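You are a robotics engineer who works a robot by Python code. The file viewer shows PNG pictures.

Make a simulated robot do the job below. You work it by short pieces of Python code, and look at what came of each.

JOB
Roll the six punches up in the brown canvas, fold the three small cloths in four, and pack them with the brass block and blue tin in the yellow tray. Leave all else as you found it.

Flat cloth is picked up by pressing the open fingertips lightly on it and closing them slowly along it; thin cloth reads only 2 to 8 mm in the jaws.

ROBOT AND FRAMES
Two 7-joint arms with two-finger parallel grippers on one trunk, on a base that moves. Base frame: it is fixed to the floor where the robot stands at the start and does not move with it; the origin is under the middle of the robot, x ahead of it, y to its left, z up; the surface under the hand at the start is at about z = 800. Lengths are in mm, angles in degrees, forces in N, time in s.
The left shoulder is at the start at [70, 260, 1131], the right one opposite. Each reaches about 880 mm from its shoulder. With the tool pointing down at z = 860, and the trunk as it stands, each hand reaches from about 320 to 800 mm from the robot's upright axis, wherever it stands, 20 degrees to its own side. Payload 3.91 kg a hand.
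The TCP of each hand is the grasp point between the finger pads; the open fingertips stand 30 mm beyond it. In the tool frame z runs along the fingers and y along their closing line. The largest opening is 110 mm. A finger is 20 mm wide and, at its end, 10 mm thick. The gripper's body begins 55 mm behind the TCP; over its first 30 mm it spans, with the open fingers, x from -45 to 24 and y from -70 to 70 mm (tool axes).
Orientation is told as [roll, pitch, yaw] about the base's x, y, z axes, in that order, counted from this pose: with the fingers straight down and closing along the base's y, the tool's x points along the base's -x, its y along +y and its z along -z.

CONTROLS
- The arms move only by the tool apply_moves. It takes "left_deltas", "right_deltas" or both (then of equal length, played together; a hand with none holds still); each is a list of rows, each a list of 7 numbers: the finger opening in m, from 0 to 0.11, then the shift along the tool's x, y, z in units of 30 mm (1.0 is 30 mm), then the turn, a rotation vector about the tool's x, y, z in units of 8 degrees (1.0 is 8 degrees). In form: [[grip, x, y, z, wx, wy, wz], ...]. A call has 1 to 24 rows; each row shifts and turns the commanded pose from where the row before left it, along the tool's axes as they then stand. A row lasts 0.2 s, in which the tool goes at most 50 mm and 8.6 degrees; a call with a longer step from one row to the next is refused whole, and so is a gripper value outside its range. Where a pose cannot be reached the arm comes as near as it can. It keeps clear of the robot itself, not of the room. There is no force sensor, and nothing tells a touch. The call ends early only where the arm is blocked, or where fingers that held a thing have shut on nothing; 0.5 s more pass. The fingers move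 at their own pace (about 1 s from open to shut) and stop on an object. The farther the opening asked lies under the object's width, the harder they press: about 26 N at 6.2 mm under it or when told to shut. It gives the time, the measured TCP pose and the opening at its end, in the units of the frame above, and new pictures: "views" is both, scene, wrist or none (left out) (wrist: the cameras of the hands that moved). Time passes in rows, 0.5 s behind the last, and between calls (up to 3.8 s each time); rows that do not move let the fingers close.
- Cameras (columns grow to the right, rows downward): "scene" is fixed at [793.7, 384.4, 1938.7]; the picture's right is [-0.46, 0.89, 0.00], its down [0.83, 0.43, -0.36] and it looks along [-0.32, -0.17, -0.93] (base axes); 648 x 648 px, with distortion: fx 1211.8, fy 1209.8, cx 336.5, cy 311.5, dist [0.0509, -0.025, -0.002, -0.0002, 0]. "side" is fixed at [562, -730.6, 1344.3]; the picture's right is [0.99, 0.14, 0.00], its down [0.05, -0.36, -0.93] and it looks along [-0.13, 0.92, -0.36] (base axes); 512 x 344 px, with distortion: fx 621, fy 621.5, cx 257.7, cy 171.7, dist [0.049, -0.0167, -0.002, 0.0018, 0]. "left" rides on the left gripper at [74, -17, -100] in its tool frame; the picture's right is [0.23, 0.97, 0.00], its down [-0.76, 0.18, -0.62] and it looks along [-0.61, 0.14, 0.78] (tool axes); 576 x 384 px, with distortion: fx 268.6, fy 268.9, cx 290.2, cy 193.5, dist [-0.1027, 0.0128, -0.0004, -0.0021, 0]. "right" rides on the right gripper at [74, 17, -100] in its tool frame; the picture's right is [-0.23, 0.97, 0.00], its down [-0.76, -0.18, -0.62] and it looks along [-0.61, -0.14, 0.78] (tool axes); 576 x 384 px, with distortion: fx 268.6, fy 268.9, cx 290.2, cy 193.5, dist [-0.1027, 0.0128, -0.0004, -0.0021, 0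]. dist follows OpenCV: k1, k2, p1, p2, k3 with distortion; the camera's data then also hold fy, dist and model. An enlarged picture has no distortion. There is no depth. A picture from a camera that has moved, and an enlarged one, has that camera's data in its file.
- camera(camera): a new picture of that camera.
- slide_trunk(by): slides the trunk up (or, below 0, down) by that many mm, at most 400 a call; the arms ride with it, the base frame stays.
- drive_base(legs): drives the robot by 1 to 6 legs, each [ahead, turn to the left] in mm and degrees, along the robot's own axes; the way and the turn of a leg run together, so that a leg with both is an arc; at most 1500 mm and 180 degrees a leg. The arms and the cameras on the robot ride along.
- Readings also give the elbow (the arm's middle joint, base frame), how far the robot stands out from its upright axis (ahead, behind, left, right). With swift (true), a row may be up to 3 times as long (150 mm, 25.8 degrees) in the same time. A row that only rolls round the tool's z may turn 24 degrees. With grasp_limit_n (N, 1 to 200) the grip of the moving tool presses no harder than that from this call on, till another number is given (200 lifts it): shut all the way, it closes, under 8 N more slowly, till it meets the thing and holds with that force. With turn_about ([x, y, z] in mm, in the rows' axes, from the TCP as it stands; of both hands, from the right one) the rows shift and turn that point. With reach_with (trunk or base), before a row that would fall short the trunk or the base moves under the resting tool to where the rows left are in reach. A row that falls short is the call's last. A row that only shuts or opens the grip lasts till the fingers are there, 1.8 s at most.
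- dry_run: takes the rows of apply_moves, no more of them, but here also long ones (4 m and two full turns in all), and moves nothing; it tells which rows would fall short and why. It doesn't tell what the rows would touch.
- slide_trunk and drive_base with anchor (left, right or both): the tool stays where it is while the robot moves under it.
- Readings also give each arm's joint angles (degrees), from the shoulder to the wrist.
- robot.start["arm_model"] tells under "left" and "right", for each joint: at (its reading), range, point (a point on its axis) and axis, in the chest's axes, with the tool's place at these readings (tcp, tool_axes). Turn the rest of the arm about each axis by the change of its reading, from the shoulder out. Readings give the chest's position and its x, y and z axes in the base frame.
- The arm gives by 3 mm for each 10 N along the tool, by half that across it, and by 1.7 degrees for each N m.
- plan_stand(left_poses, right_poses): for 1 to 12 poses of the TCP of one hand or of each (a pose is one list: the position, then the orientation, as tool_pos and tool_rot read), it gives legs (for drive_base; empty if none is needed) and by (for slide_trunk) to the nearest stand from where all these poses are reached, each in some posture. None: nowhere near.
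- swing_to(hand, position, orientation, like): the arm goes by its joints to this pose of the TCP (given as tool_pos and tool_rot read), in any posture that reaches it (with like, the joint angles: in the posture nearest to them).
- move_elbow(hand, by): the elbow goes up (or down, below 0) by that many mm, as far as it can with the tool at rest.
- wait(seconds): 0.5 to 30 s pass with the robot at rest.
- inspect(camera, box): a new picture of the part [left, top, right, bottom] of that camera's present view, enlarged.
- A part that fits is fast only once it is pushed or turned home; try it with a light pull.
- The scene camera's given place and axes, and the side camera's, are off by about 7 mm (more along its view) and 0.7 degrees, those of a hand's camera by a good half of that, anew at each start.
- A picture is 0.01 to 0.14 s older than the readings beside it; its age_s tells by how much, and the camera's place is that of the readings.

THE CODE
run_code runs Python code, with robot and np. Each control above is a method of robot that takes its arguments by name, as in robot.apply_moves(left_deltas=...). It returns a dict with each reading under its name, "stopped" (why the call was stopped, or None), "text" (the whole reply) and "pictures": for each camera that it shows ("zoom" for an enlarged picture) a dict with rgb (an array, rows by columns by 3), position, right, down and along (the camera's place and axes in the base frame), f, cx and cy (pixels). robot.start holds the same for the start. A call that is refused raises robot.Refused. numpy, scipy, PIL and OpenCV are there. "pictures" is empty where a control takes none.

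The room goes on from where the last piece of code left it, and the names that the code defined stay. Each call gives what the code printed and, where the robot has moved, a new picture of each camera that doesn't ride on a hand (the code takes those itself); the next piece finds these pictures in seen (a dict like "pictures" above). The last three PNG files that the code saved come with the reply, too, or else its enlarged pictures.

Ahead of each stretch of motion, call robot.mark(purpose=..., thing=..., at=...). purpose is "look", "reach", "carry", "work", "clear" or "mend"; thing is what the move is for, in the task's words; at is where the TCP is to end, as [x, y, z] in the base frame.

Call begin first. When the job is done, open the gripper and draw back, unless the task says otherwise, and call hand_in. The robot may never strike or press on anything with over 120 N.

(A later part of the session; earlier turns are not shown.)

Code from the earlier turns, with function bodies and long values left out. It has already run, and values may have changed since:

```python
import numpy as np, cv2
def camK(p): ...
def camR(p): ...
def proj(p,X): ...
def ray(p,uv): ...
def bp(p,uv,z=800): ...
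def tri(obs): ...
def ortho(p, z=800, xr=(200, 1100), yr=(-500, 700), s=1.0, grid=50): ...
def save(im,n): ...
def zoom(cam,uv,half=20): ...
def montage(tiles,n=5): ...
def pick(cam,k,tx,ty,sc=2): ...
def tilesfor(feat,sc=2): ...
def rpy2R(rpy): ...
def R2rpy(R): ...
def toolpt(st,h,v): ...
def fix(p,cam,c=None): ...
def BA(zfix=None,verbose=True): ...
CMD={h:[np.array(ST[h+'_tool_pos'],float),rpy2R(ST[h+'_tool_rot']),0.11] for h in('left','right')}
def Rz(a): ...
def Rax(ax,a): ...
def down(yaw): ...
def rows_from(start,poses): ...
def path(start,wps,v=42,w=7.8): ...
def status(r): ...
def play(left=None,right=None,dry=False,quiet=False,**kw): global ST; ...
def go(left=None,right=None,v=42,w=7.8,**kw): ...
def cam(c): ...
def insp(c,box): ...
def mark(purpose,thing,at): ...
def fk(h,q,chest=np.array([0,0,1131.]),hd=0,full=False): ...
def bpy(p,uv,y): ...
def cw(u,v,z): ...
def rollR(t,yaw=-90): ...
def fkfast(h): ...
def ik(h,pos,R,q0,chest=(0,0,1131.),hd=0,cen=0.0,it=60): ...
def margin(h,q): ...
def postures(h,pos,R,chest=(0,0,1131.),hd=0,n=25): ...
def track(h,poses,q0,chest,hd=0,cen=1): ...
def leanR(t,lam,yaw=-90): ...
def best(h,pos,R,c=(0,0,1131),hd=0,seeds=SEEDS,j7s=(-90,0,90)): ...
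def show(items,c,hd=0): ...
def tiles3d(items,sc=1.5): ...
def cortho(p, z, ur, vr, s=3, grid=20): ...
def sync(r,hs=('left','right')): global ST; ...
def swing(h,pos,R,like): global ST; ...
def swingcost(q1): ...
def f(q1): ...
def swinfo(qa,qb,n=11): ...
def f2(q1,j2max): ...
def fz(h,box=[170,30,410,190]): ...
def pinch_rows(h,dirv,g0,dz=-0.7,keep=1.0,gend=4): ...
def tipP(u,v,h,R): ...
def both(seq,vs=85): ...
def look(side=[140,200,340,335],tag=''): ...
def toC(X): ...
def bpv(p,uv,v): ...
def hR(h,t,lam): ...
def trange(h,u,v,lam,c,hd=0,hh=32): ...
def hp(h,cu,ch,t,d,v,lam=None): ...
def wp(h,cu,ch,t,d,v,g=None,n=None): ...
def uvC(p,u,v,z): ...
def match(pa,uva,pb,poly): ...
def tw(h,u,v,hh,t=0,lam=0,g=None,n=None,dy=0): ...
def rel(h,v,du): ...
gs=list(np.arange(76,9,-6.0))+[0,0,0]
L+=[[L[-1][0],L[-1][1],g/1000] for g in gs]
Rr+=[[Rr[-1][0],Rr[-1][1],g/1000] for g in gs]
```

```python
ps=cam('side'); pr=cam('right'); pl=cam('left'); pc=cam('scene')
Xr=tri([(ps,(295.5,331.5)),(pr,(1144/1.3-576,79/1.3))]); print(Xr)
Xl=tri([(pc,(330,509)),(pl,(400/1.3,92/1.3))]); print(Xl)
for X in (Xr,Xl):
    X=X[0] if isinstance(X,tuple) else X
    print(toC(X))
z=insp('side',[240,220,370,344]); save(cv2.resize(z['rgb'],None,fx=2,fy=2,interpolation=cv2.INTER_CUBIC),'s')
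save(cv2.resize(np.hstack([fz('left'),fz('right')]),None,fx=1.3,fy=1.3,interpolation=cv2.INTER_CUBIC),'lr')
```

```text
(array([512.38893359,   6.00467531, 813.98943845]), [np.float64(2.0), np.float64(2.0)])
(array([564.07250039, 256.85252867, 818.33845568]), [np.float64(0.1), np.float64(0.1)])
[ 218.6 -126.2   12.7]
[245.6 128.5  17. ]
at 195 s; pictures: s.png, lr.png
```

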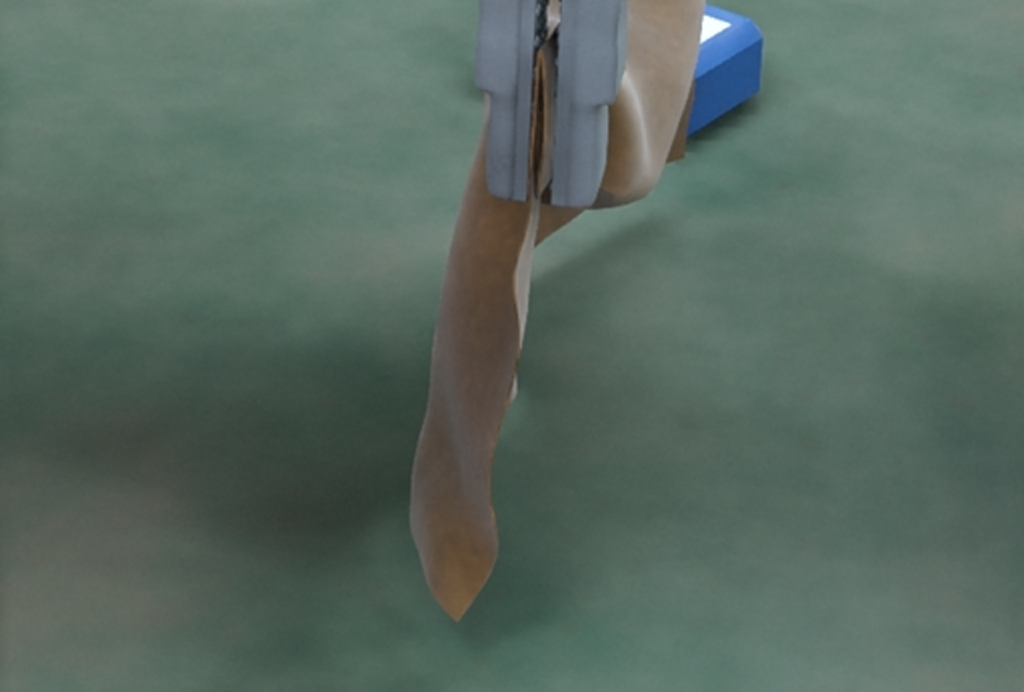

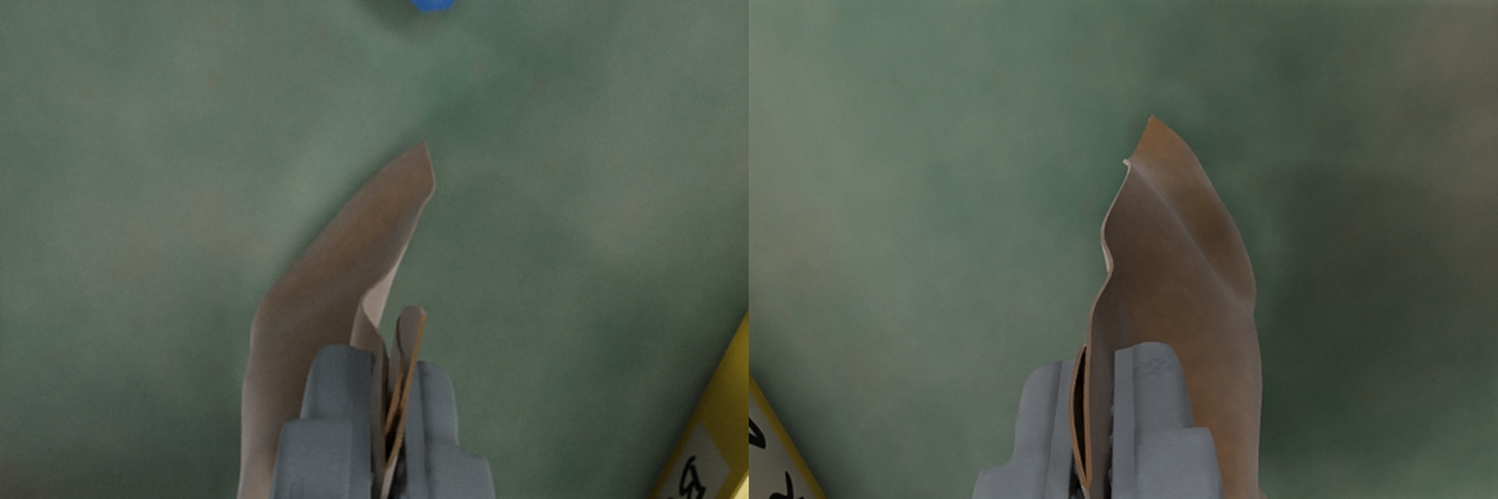

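```python
pts=[(215,115,0,2),(185,102,5,2),(150,74,15,3),(115,42,30,3),(85,15,48,4)]
WL=[tw('left',u,107,h,t=t,g=0,n=n) for u,h,t,n in pts]
WR=[tw('right',u,-108,h,t=t,g=0,n=n) for u,h,t,n in pts]
r=go(left=WL,right=WR,dry=True)
```

```text
every row is in reach
at 195 s; pictures: scene, side
```

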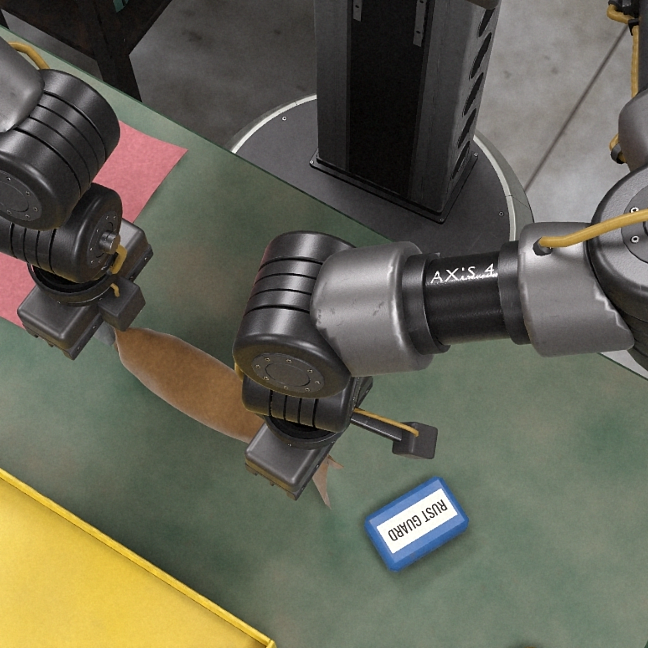

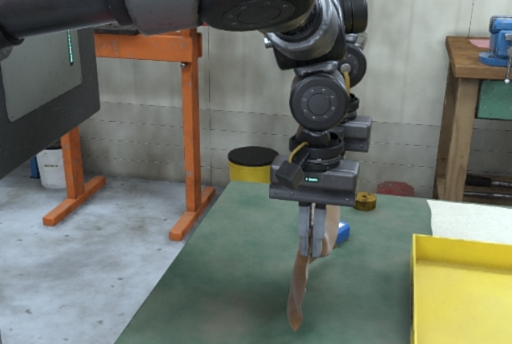

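```python
mark('work','brown canvas',WL[-1][0])
r=go(left=WL,right=WR)
look([140,200,360,340])
```

```text
left [424.5, 248.2, 836.7] [-47.8, 0.2, -95.8] gap 4.1 err [ 0.2 -0.7  0.3] q [85.1, 10.9, -132.0, 78.2, -73.6, 44.9, 52.9]
right [403.9, 34.8, 836.3] [47.8, 0.1, 84.6] gap 4.4 err [ 0.6 -0.1 -0.1] q [81.0, -6.7, -123.5, 69.2, -62.7, 49.9, 81.9]
t 199.2 stopped None chest [35.4, 36.7, 1242.8]
at 199 s; pictures: scene, side, lr.png, s.png
```

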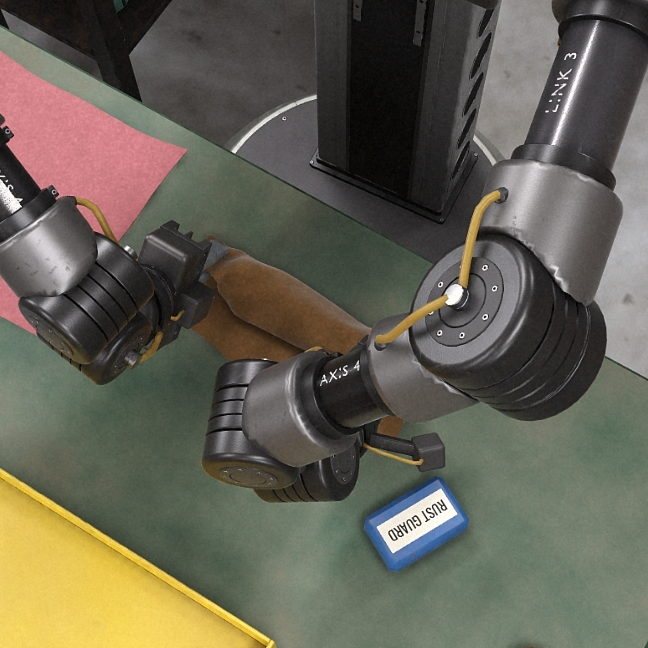

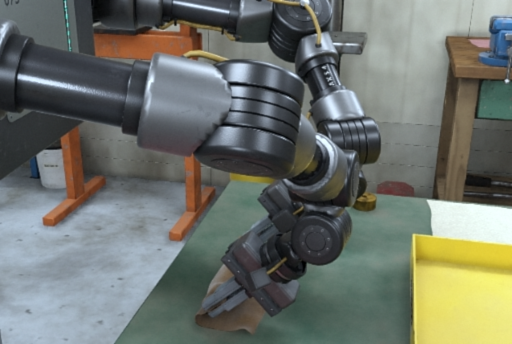

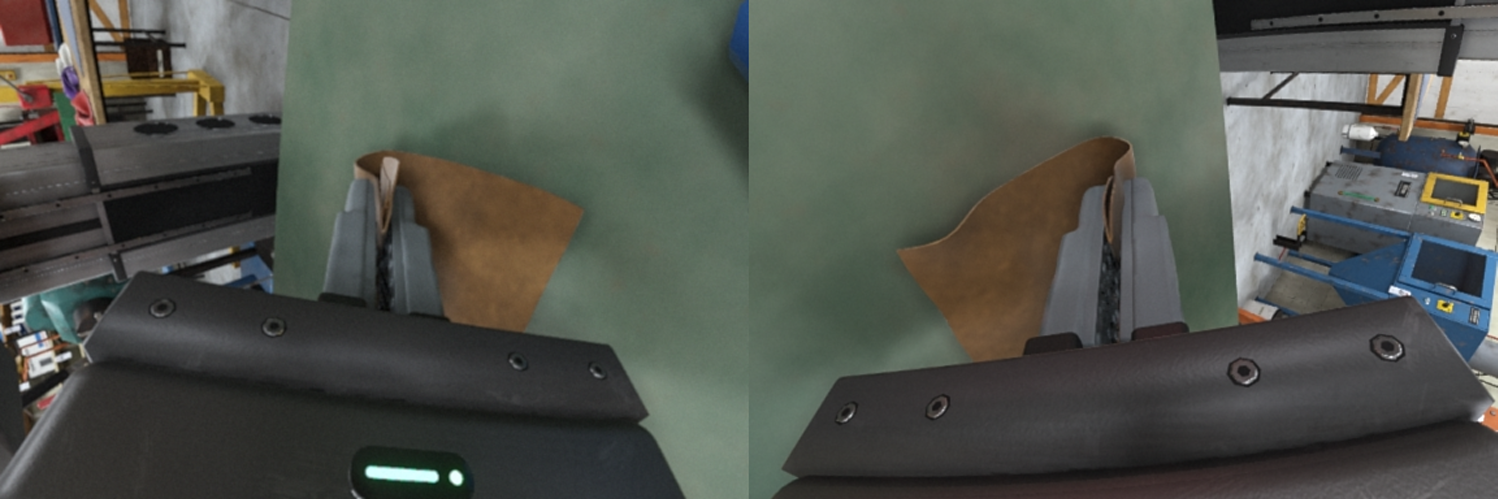

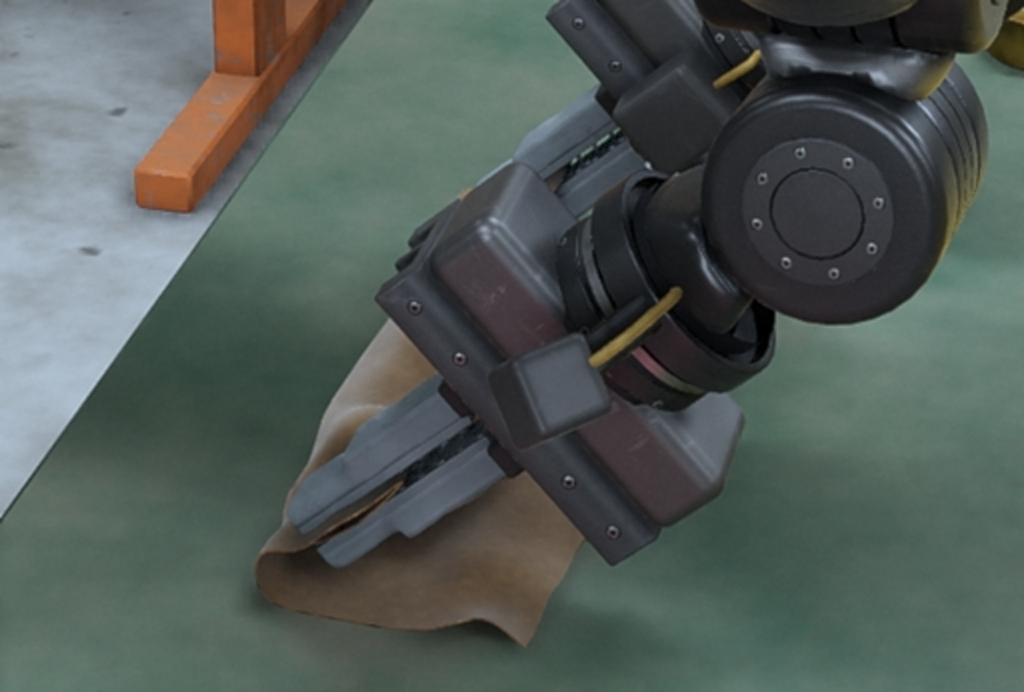

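```python
pts=[(88,19,45,22,2),(100,22,32,44,2),(110,20,16,66,3),(112,28,0,84,3)]
WL=[tw('left',u,108+i*1.5,h,t=t,g=g/1000,n=n) for i,(u,h,t,g,n) in enumerate(pts)]
WR=[tw('right',u,-109-i*1.5,h,t=t,g=g/1000,n=n) for i,(u,h,t,g,n) in enumerate(pts)]
mark('work','brown canvas',WL[-1][0])
r=go(left=WL,right=WR)
look([140,200,360,340])
```

```text
left [430.0, 253.7, 859.2] [0.2, 0.2, -95.7] gap 83.6 err [ 0.5 -0.2 -0.1] q [92.2, 28.7, -123.1, 123.5, -61.7, -15.6, 84.6]
right [406.9, 29.2, 858.7] [-0.1, -0.1, 84.4] gap 84.7 err [-0.6  0.2 -0.6] q [91.3, -5.0, -118.7, 109.7, -62.3, -8.2, 117.9]
t 201.9 stopped None chest [35.7, 37.1, 1243.3]
at 202 s; pictures: scene, side, lr.png, s.png
```

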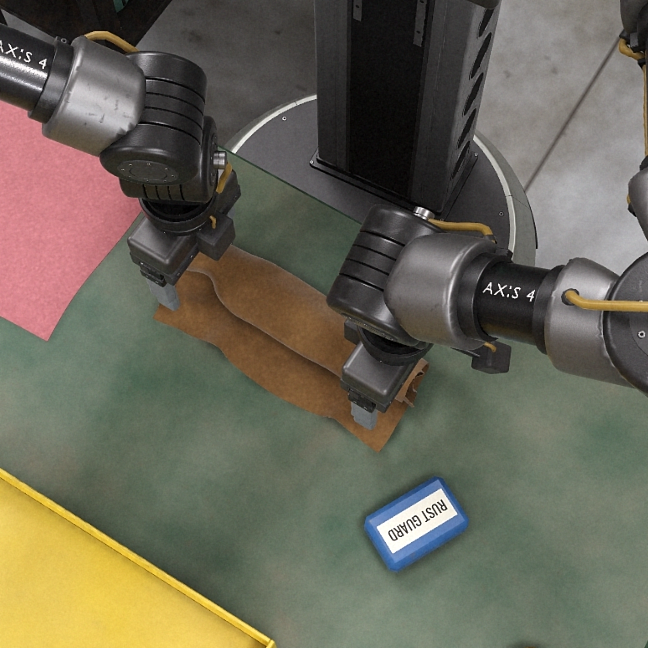

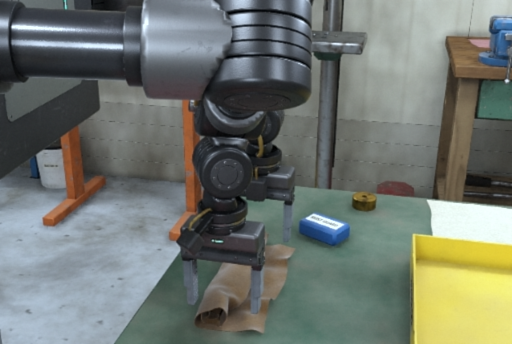

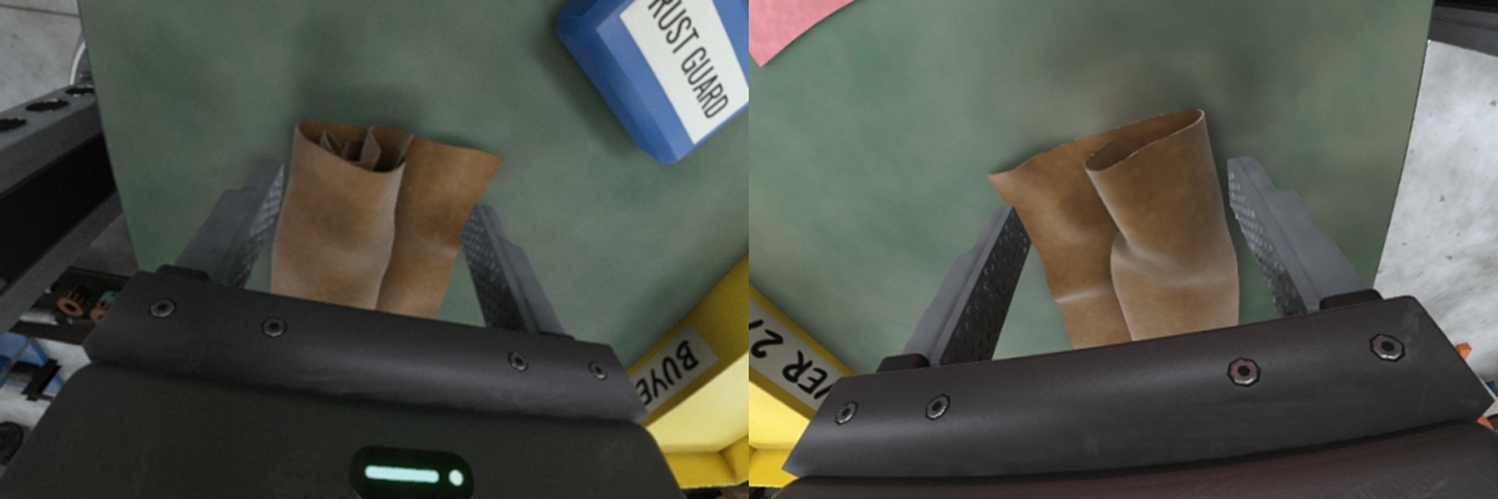

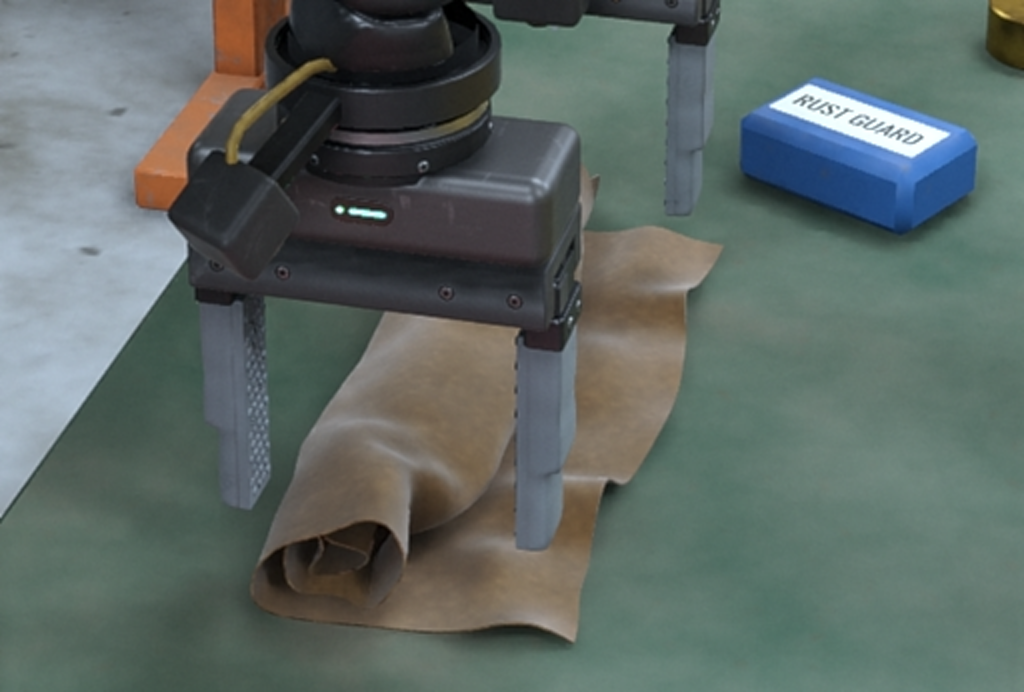

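```python
pc=insp('scene',[130,200,450,470]); pl=cam('left'); pr=cam('right')
a=cortho(pc,803,(40,220),(-170,170),s=3,grid=20)
b=cortho(pc,820,(40,220),(-170,170),s=3,grid=20)
save(np.vstack([a,b]),'o')
a=cortho(pl,803,(40,220),(0,170),s=3,grid=20); b=cortho(pr,803,(40,220),(-170,0),s=3,grid=20)
c=cortho(pl,818,(40,220),(0,170),s=3,grid=20); d=cortho(pr,818,(40,220),(-170,0),s=3,grid=20)
save(np.vstack([np.hstack([a,b]),np.hstack([c,d])]),'o2')
z=insp('side',[185,275,275,340]); save(cv2.resize(z['rgb'],None,fx=2,fy=2,interpolation=cv2.INTER_CUBIC),'s')
```

```text
at 202 s; pictures: o.png, o2.png, s.png
```

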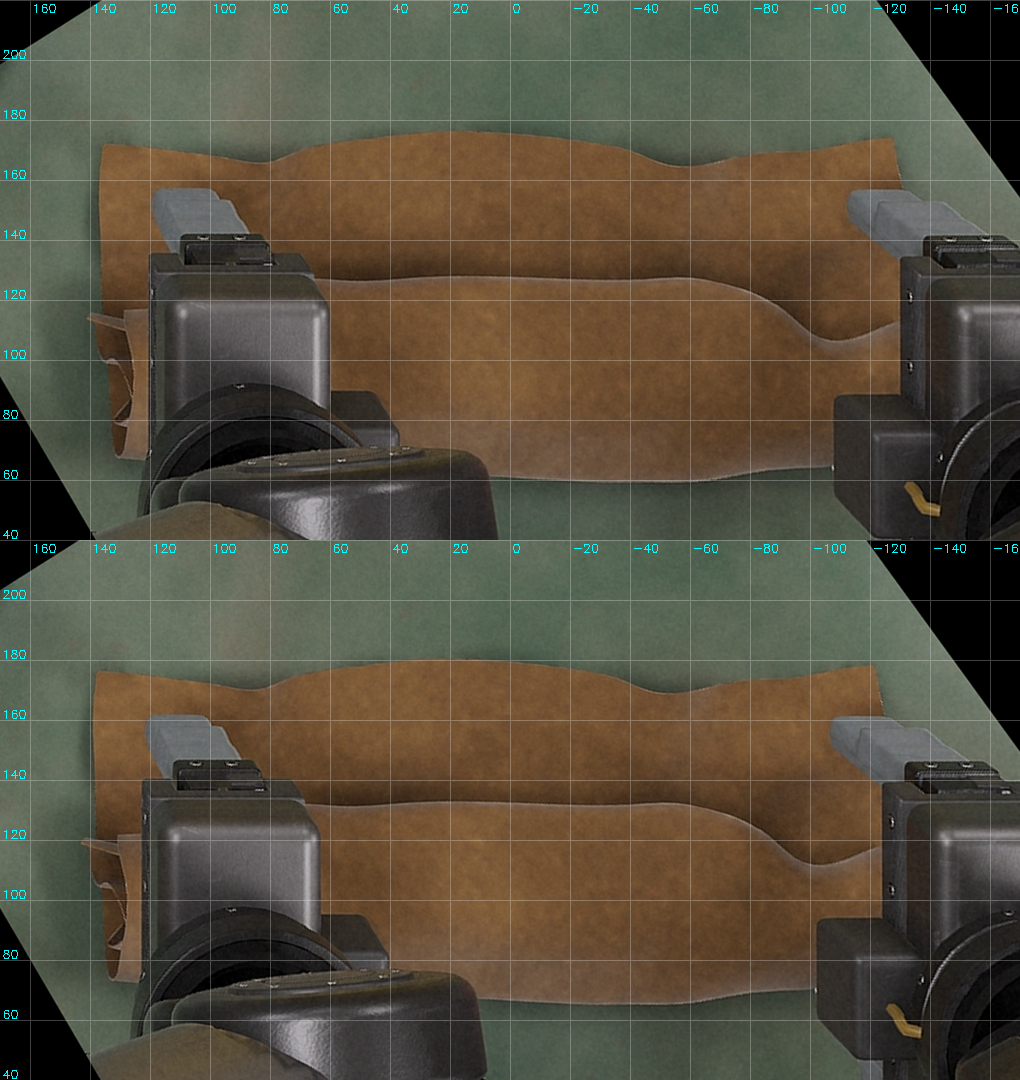

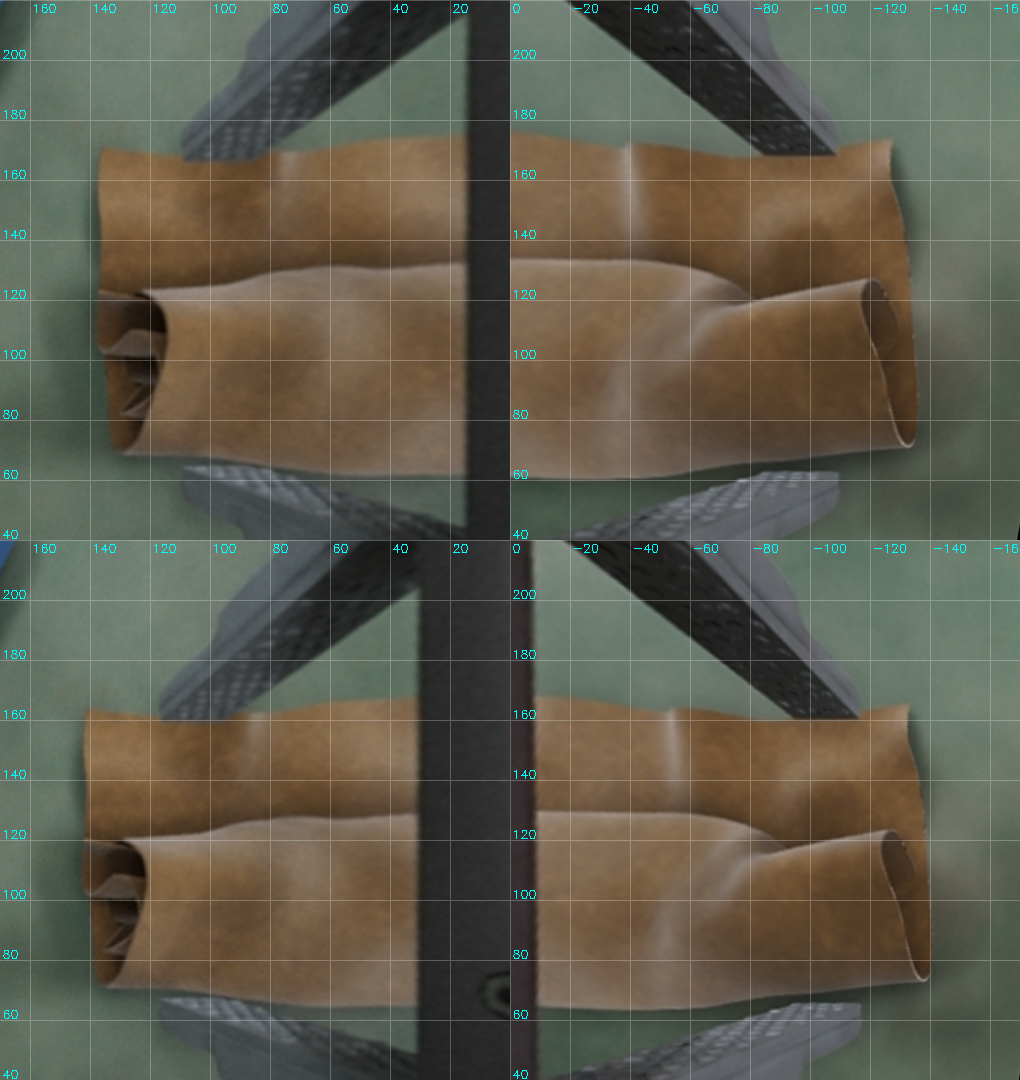

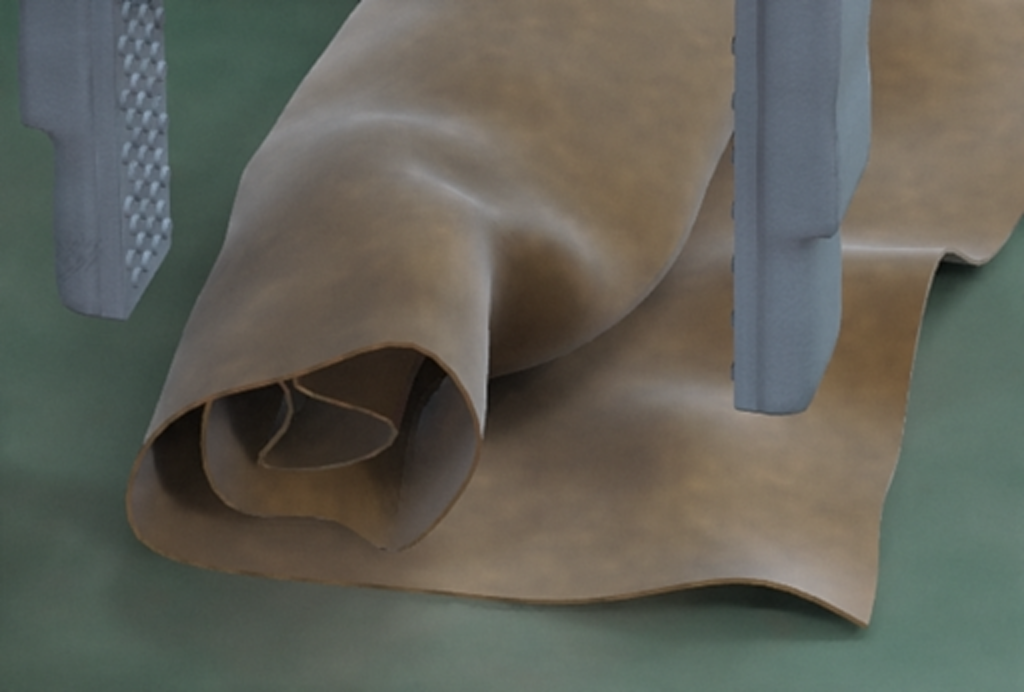

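```python
def both(pts,vl=114,vr=-113):
    return ([tw('left',u,vl,h,t=t,g=g/1000,n=n) for u,h,t,g,n in pts],[tw('right',u,vr,h,t=t,g=g/1000,n=n) for u,h,t,g,n in pts])
ptsA=[(100,30,-15,76,2),(92,26,-35,64,3),(98,12,-35,4,9),(98,12,-35,0,2)]
ptsB=[(108,26,-18,0,3),(128,36,5,0,4),(150,32,25,0,4),(168,22,40,0,3)]
WL,WR=both(ptsA+ptsB)
r=go(left=WL,right=WR,dry=True)
```

```text
left hand would fall short: row 4, 5, 6, 7, 8, 9, 10, 11, 12, 13 (row 4: joint 3, 4, 5 at its end (1 is at the shoulder); short by 4.0 mm and 6.0 degrees; another posture of the arm reaches the last pose; with reach_with the robot looks for a place from which the rows are in reach)
right hand would fall short: row 3, 4, 5, 6, 7, 8, 9, 10, 11, 12, 13, 14 (row 3: joint 2, 5 at its end (1 is at the shoulder); short by 4.0 mm and 3.0 degrees; another posture of the arm reaches the last pose; with reach_with the robot looks for a place from which the rows are in reach)
at 202 s; pictures: scene, side
```

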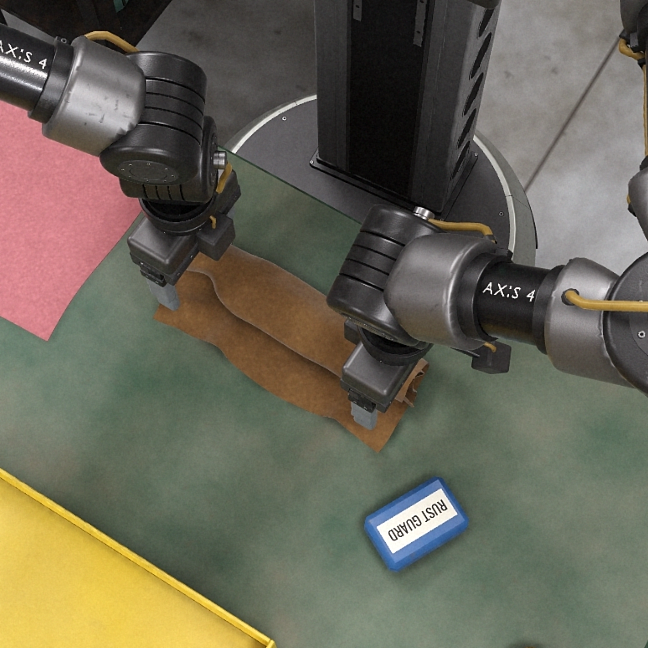

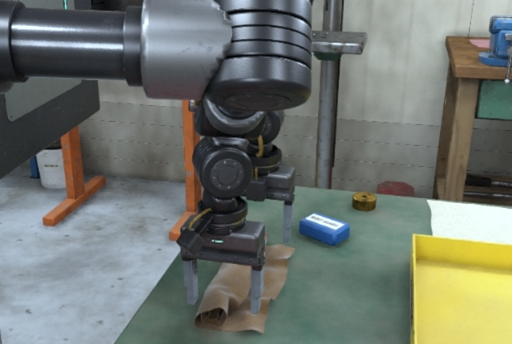

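```python
def both(pts,vl=114,vr=-113,lamL=0,lamR=0):
    return ([tw('left',u,vl,h,t=t,lam=lamL,g=g/1000,n=n) for u,h,t,g,n in pts],[tw('right',u,vr,h,t=t,lam=lamR,g=g/1000,n=n) for u,h,t,g,n in pts])
import io,contextlib
def dry(left=None,right=None):
    with contextlib.redirect_stdout(io.StringIO()):
        r=go(left=left,right=right,dry=True)
    return r['text']
for lam in (0,10,20):
  for t in (-15,-20,-25,-30):
    g=62
    pts=[(93,6+g/2*np.sin(np.radians(-t)),t,g,4),(98,12,t,4,4)]
    WL,WR=both(pts,lamL=lam,lamR=lam)
    tx=dry(WL,WR)
    print(lam,t,[l[:120] for l in tx.split('\n')])
```

```text
0 -15 ['every row is in reach']
0 -20 ['every row is in reach']
0 -25 ['every row is in reach']
0 -30 ['right hand would fall short: row 4 (row 4: joint 2, 5 at its end (1 is at the shoulder); short by 3.0 mm and 5.0 degrees']
10 -15 ['every row is in reach']
10 -20 ['every row is in reach']
10 -25 ['every row is in reach']
10 -30 ['every row is in reach']
20 -15 ['every row is in reach']
20 -20 ['every row is in reach']
20 -25 ['every row is in reach']
20 -30 ['every row is in reach']
at 202 s; pictures: scene, side
```

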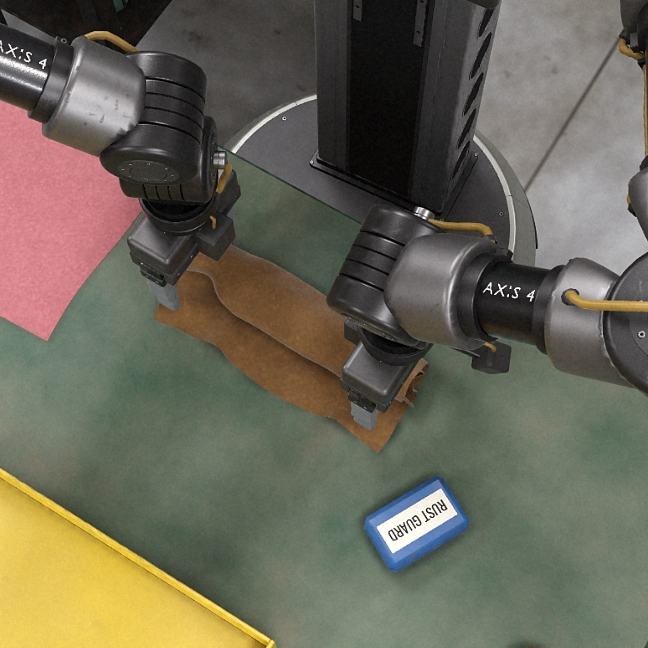

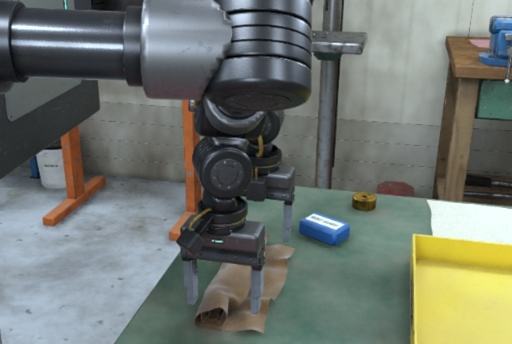

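```python
ptsA=[(100,28,-12,74,2),(94,19.5,-25,62,2),(101,12,-25,4,9),(101,12,-25,0,2)]
ptsB=[(110,26,-12,0,3),(129,36,7,0,4),(150,32,25,0,4),(168,22,40,0,3)]
WL,WR=both(ptsA+ptsB)
tx=dry(WL,WR); print(tx)
if 'every row' in tx:
    WL,WR=both(ptsA)
    mark('reach','brown canvas',WL[-1][0])
    r=go(left=WL,right=WR)
    look([160,240,310,340])
```

```text
every row is in reach
left [405.8, 257.6, 840.9] [25.0, -0.1, -95.7] gap 4.1 err [-0.3 -0.1  0.4] q [84.6, 23.3, -132.4, 136.5, -67.4, -58.9, 105.6]
right [383.4, 31.3, 840.1] [-25.0, 0.2, 84.3] gap 10.5 err [-0.6 -0.5 -0.4] q [87.4, -23.0, -128.2, 116.8, -79.7, -32.1, 150.7]
t 206.3 stopped None chest [34.9, 36.9, 1245.2]
at 206 s; pictures: scene, side, lr.png, s.png
```

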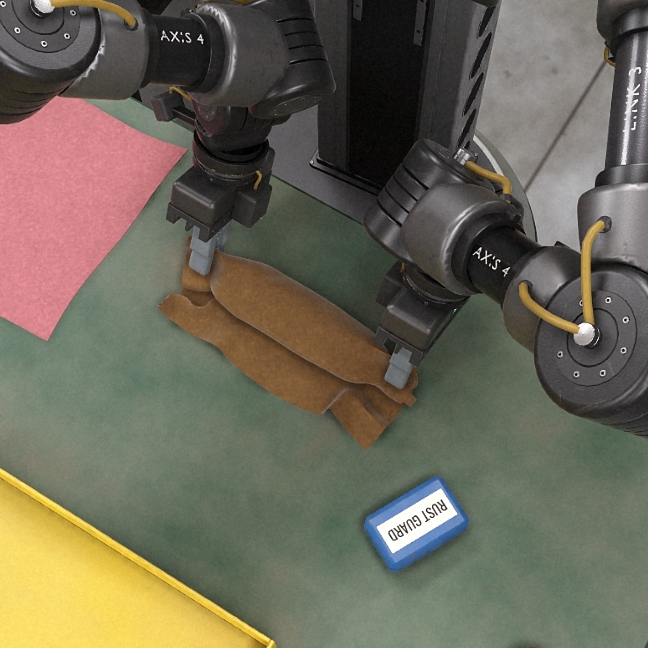

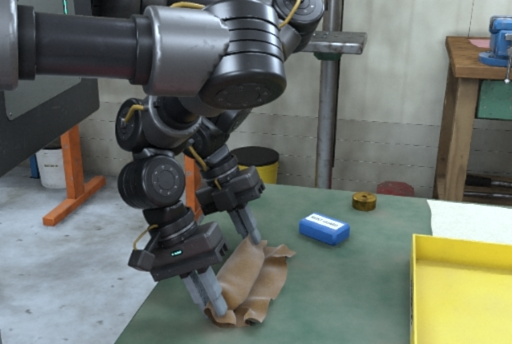

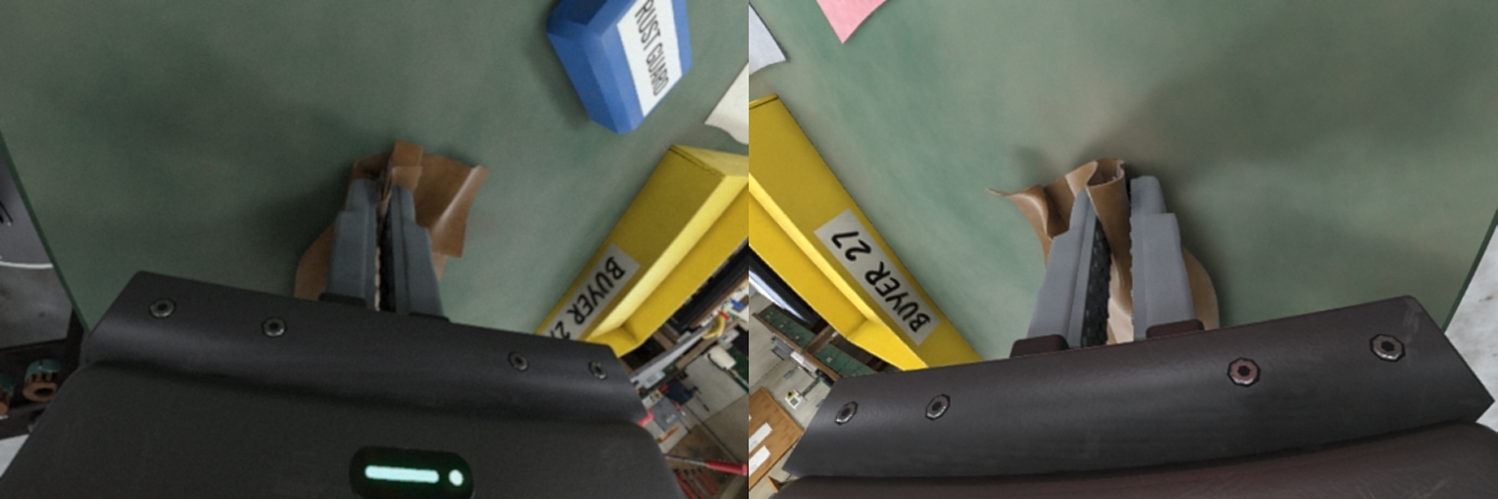

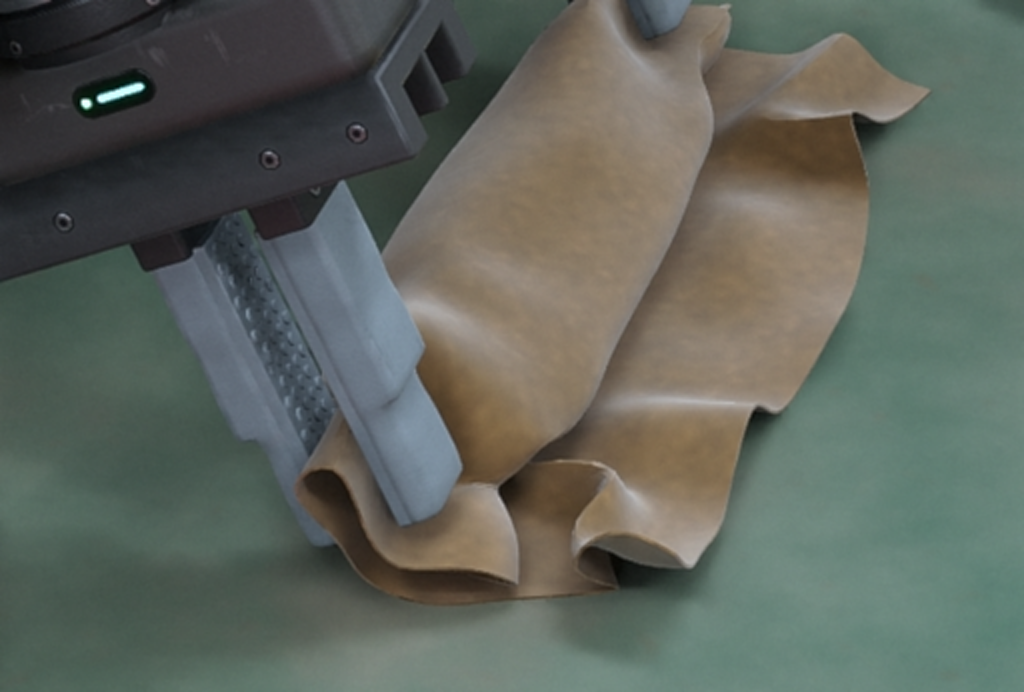

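```python
ptsB=[(104,28,-14,0,3),(118,42,2,0,3),(140,40,19,0,3)]
WL,WR=both(ptsB,vl=111,vr=-110)
mark('work','brown canvas',tw('left',170,111,24,t=40)[0])
r=go(left=WL,right=WR)
look([160,220,330,340])
```

```text
left [467.0, 248.1, 868.9] [-19.0, 0.1, -96.1] gap 3.7 err [ 0.  -0.7 -0.8] q [92.9, 23.2, -121.8, 101.2, -66.0, 14.7, 69.7]
right [445.3, 28.8, 869.3] [19.0, 0.2, 84.5] gap 10.5 err [-0.1 -0.  -0.4] q [89.1, -0.7, -114.9, 90.3, -63.1, 17.8, 96.9]
t 208.7 stopped None chest [35.4, 36.8, 1243.9]
at 209 s; pictures: scene, side, lr.png, s.png
```

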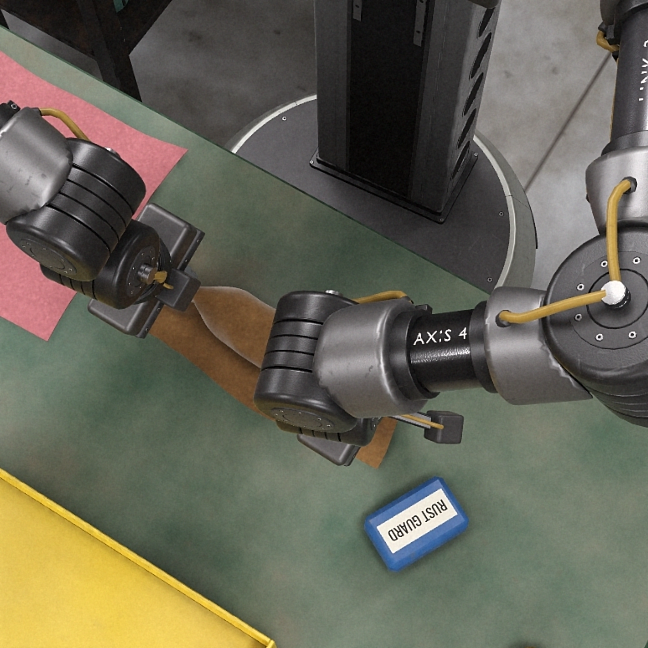

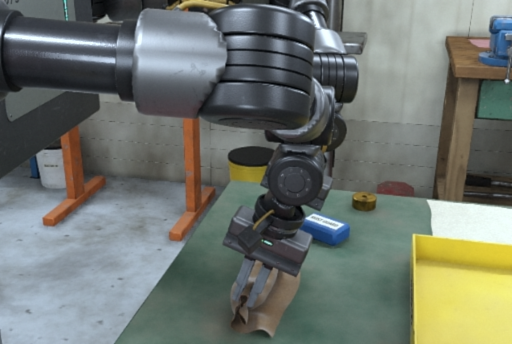

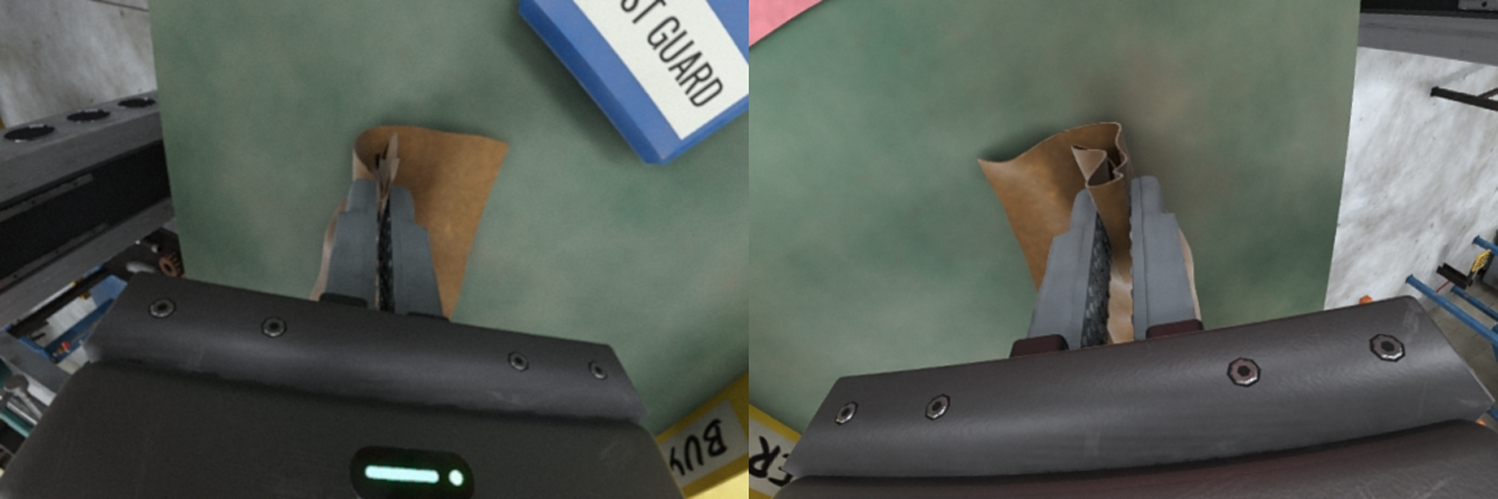

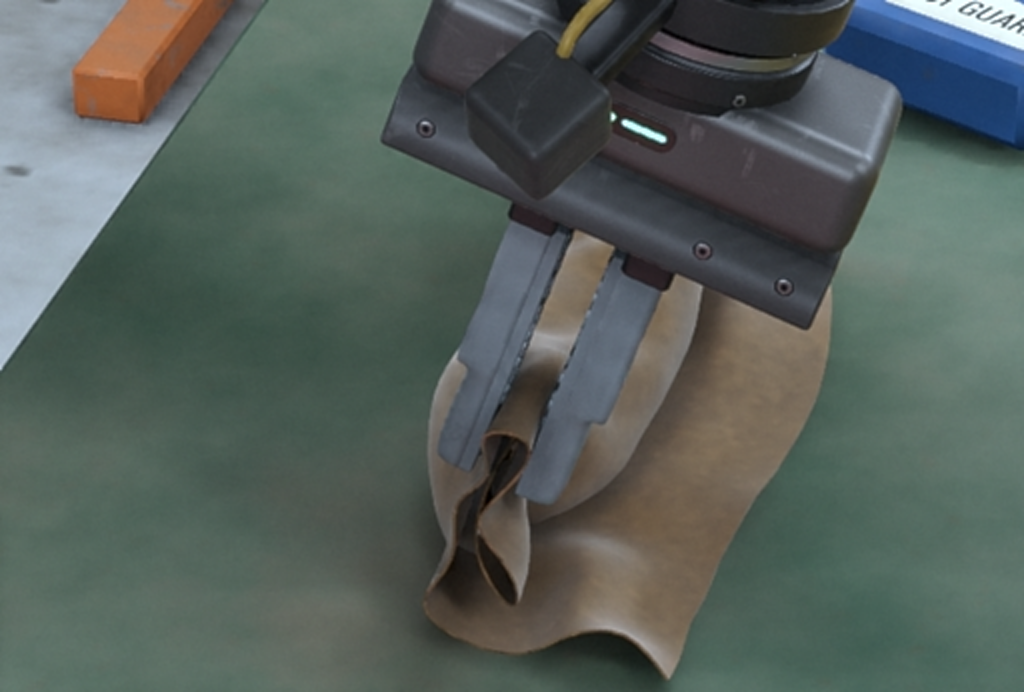

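```python
pr=cam('right'); pl=cam('left'); ps=cam('side')
print(toC(bp(pr,(978/1.3-576,159/1.3),802)), toC(bp(pl,(508/1.3,143/1.3),802)))
pc=insp('scene',[130,230,450,500])
a=cortho(pc,803,(60,240),(-170,170),s=3,grid=20)
save(a,'o')
for uf,tf in((190,40),(195,40),(195,35),(190,45)):
    WL,WR=both([(168,36,30,0,3),(uf,20,tf,0,3)],vl=111,vr=-110)
    print(uf,tf,dry(WL,WR)[:200])
```

```text
[ 188.8 -133.7    0.7] [184.8 143.7   0.7]
190 40 every row is in reach
195 40 every row is in reach
195 35 every row is in reach
190 45 left hand would fall short: row 6 (row 6: joint 3, 5 at its end (1 is at the shoulder); short by 8.0 mm and 3.0 degrees; the last pose is in reach with the trunk moved by 100.0 mm; with reach_with the
at 209 s; pictures: scene, side, o.png
```

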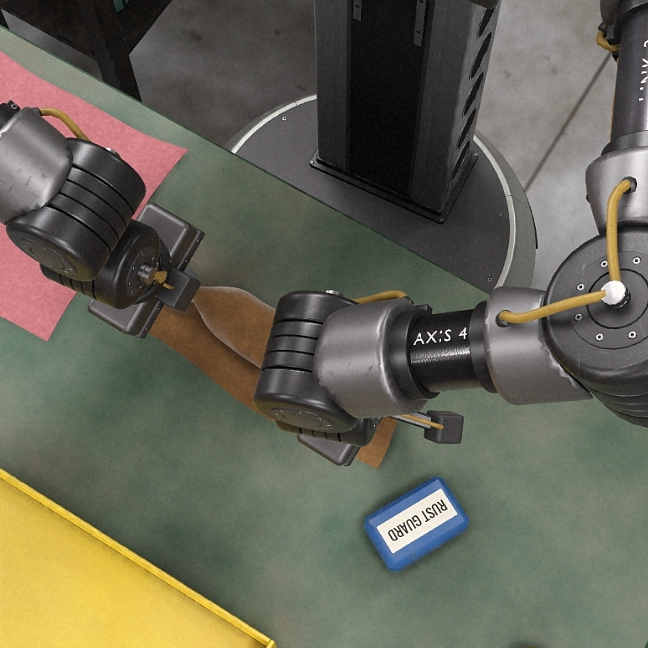

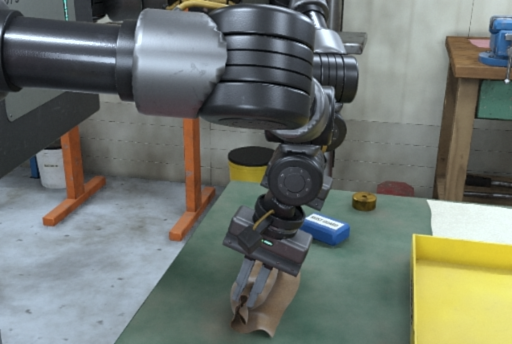

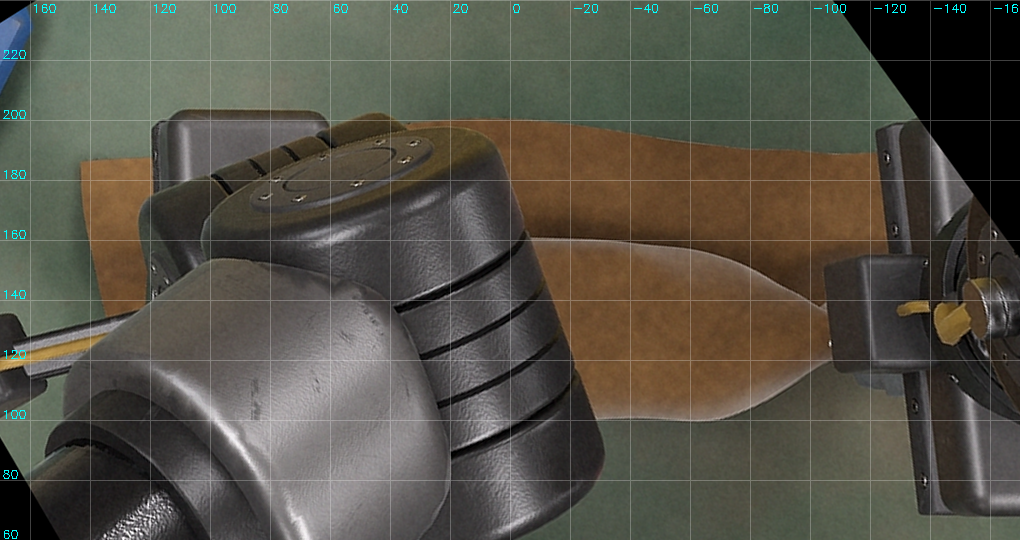

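```python
WL=[tw('left',160,113,30,t=28,g=0,n=3),tw('left',192,115,21,t=39,g=0,n=4)]
WR=[tw('right',160,-112,30,t=28,g=0,n=3),tw('right',192,-114,21,t=39,g=0,n=4)]
tx=dry(WL,WR); print(tx)
if 'every row' in tx:
    mark('work','brown canvas',WL[-1][0])
    r=go(left=WL,right=WR)
    look([200,230,350,340])
    pc=insp('scene',[110,240,450,520])
    save(cortho(pc,810,(80,260),(-170,170),s=3,grid=20),'o')
```

```text
every row is in reach
left [527.9, 245.8, 845.4] [-38.9, 0.2, -95.8] gap 3.7 err [-0.3 -1.  -0.2] q [86.1, 0.1, -143.3, 52.0, -76.0, 55.9, 36.2]
right [505.4, 18.2, 844.6] [39.0, 0.1, 84.5] gap 10.5 err [-0.4 -0.7 -1. ] q [84.1, -14.9, -138.1, 46.4, -64.8, 62.8, 67.4]
t 211.3 stopped None chest [35.0, 36.8, 1243.8]
at 211 s; pictures: scene, side, lr.png, s.png, o.png
```

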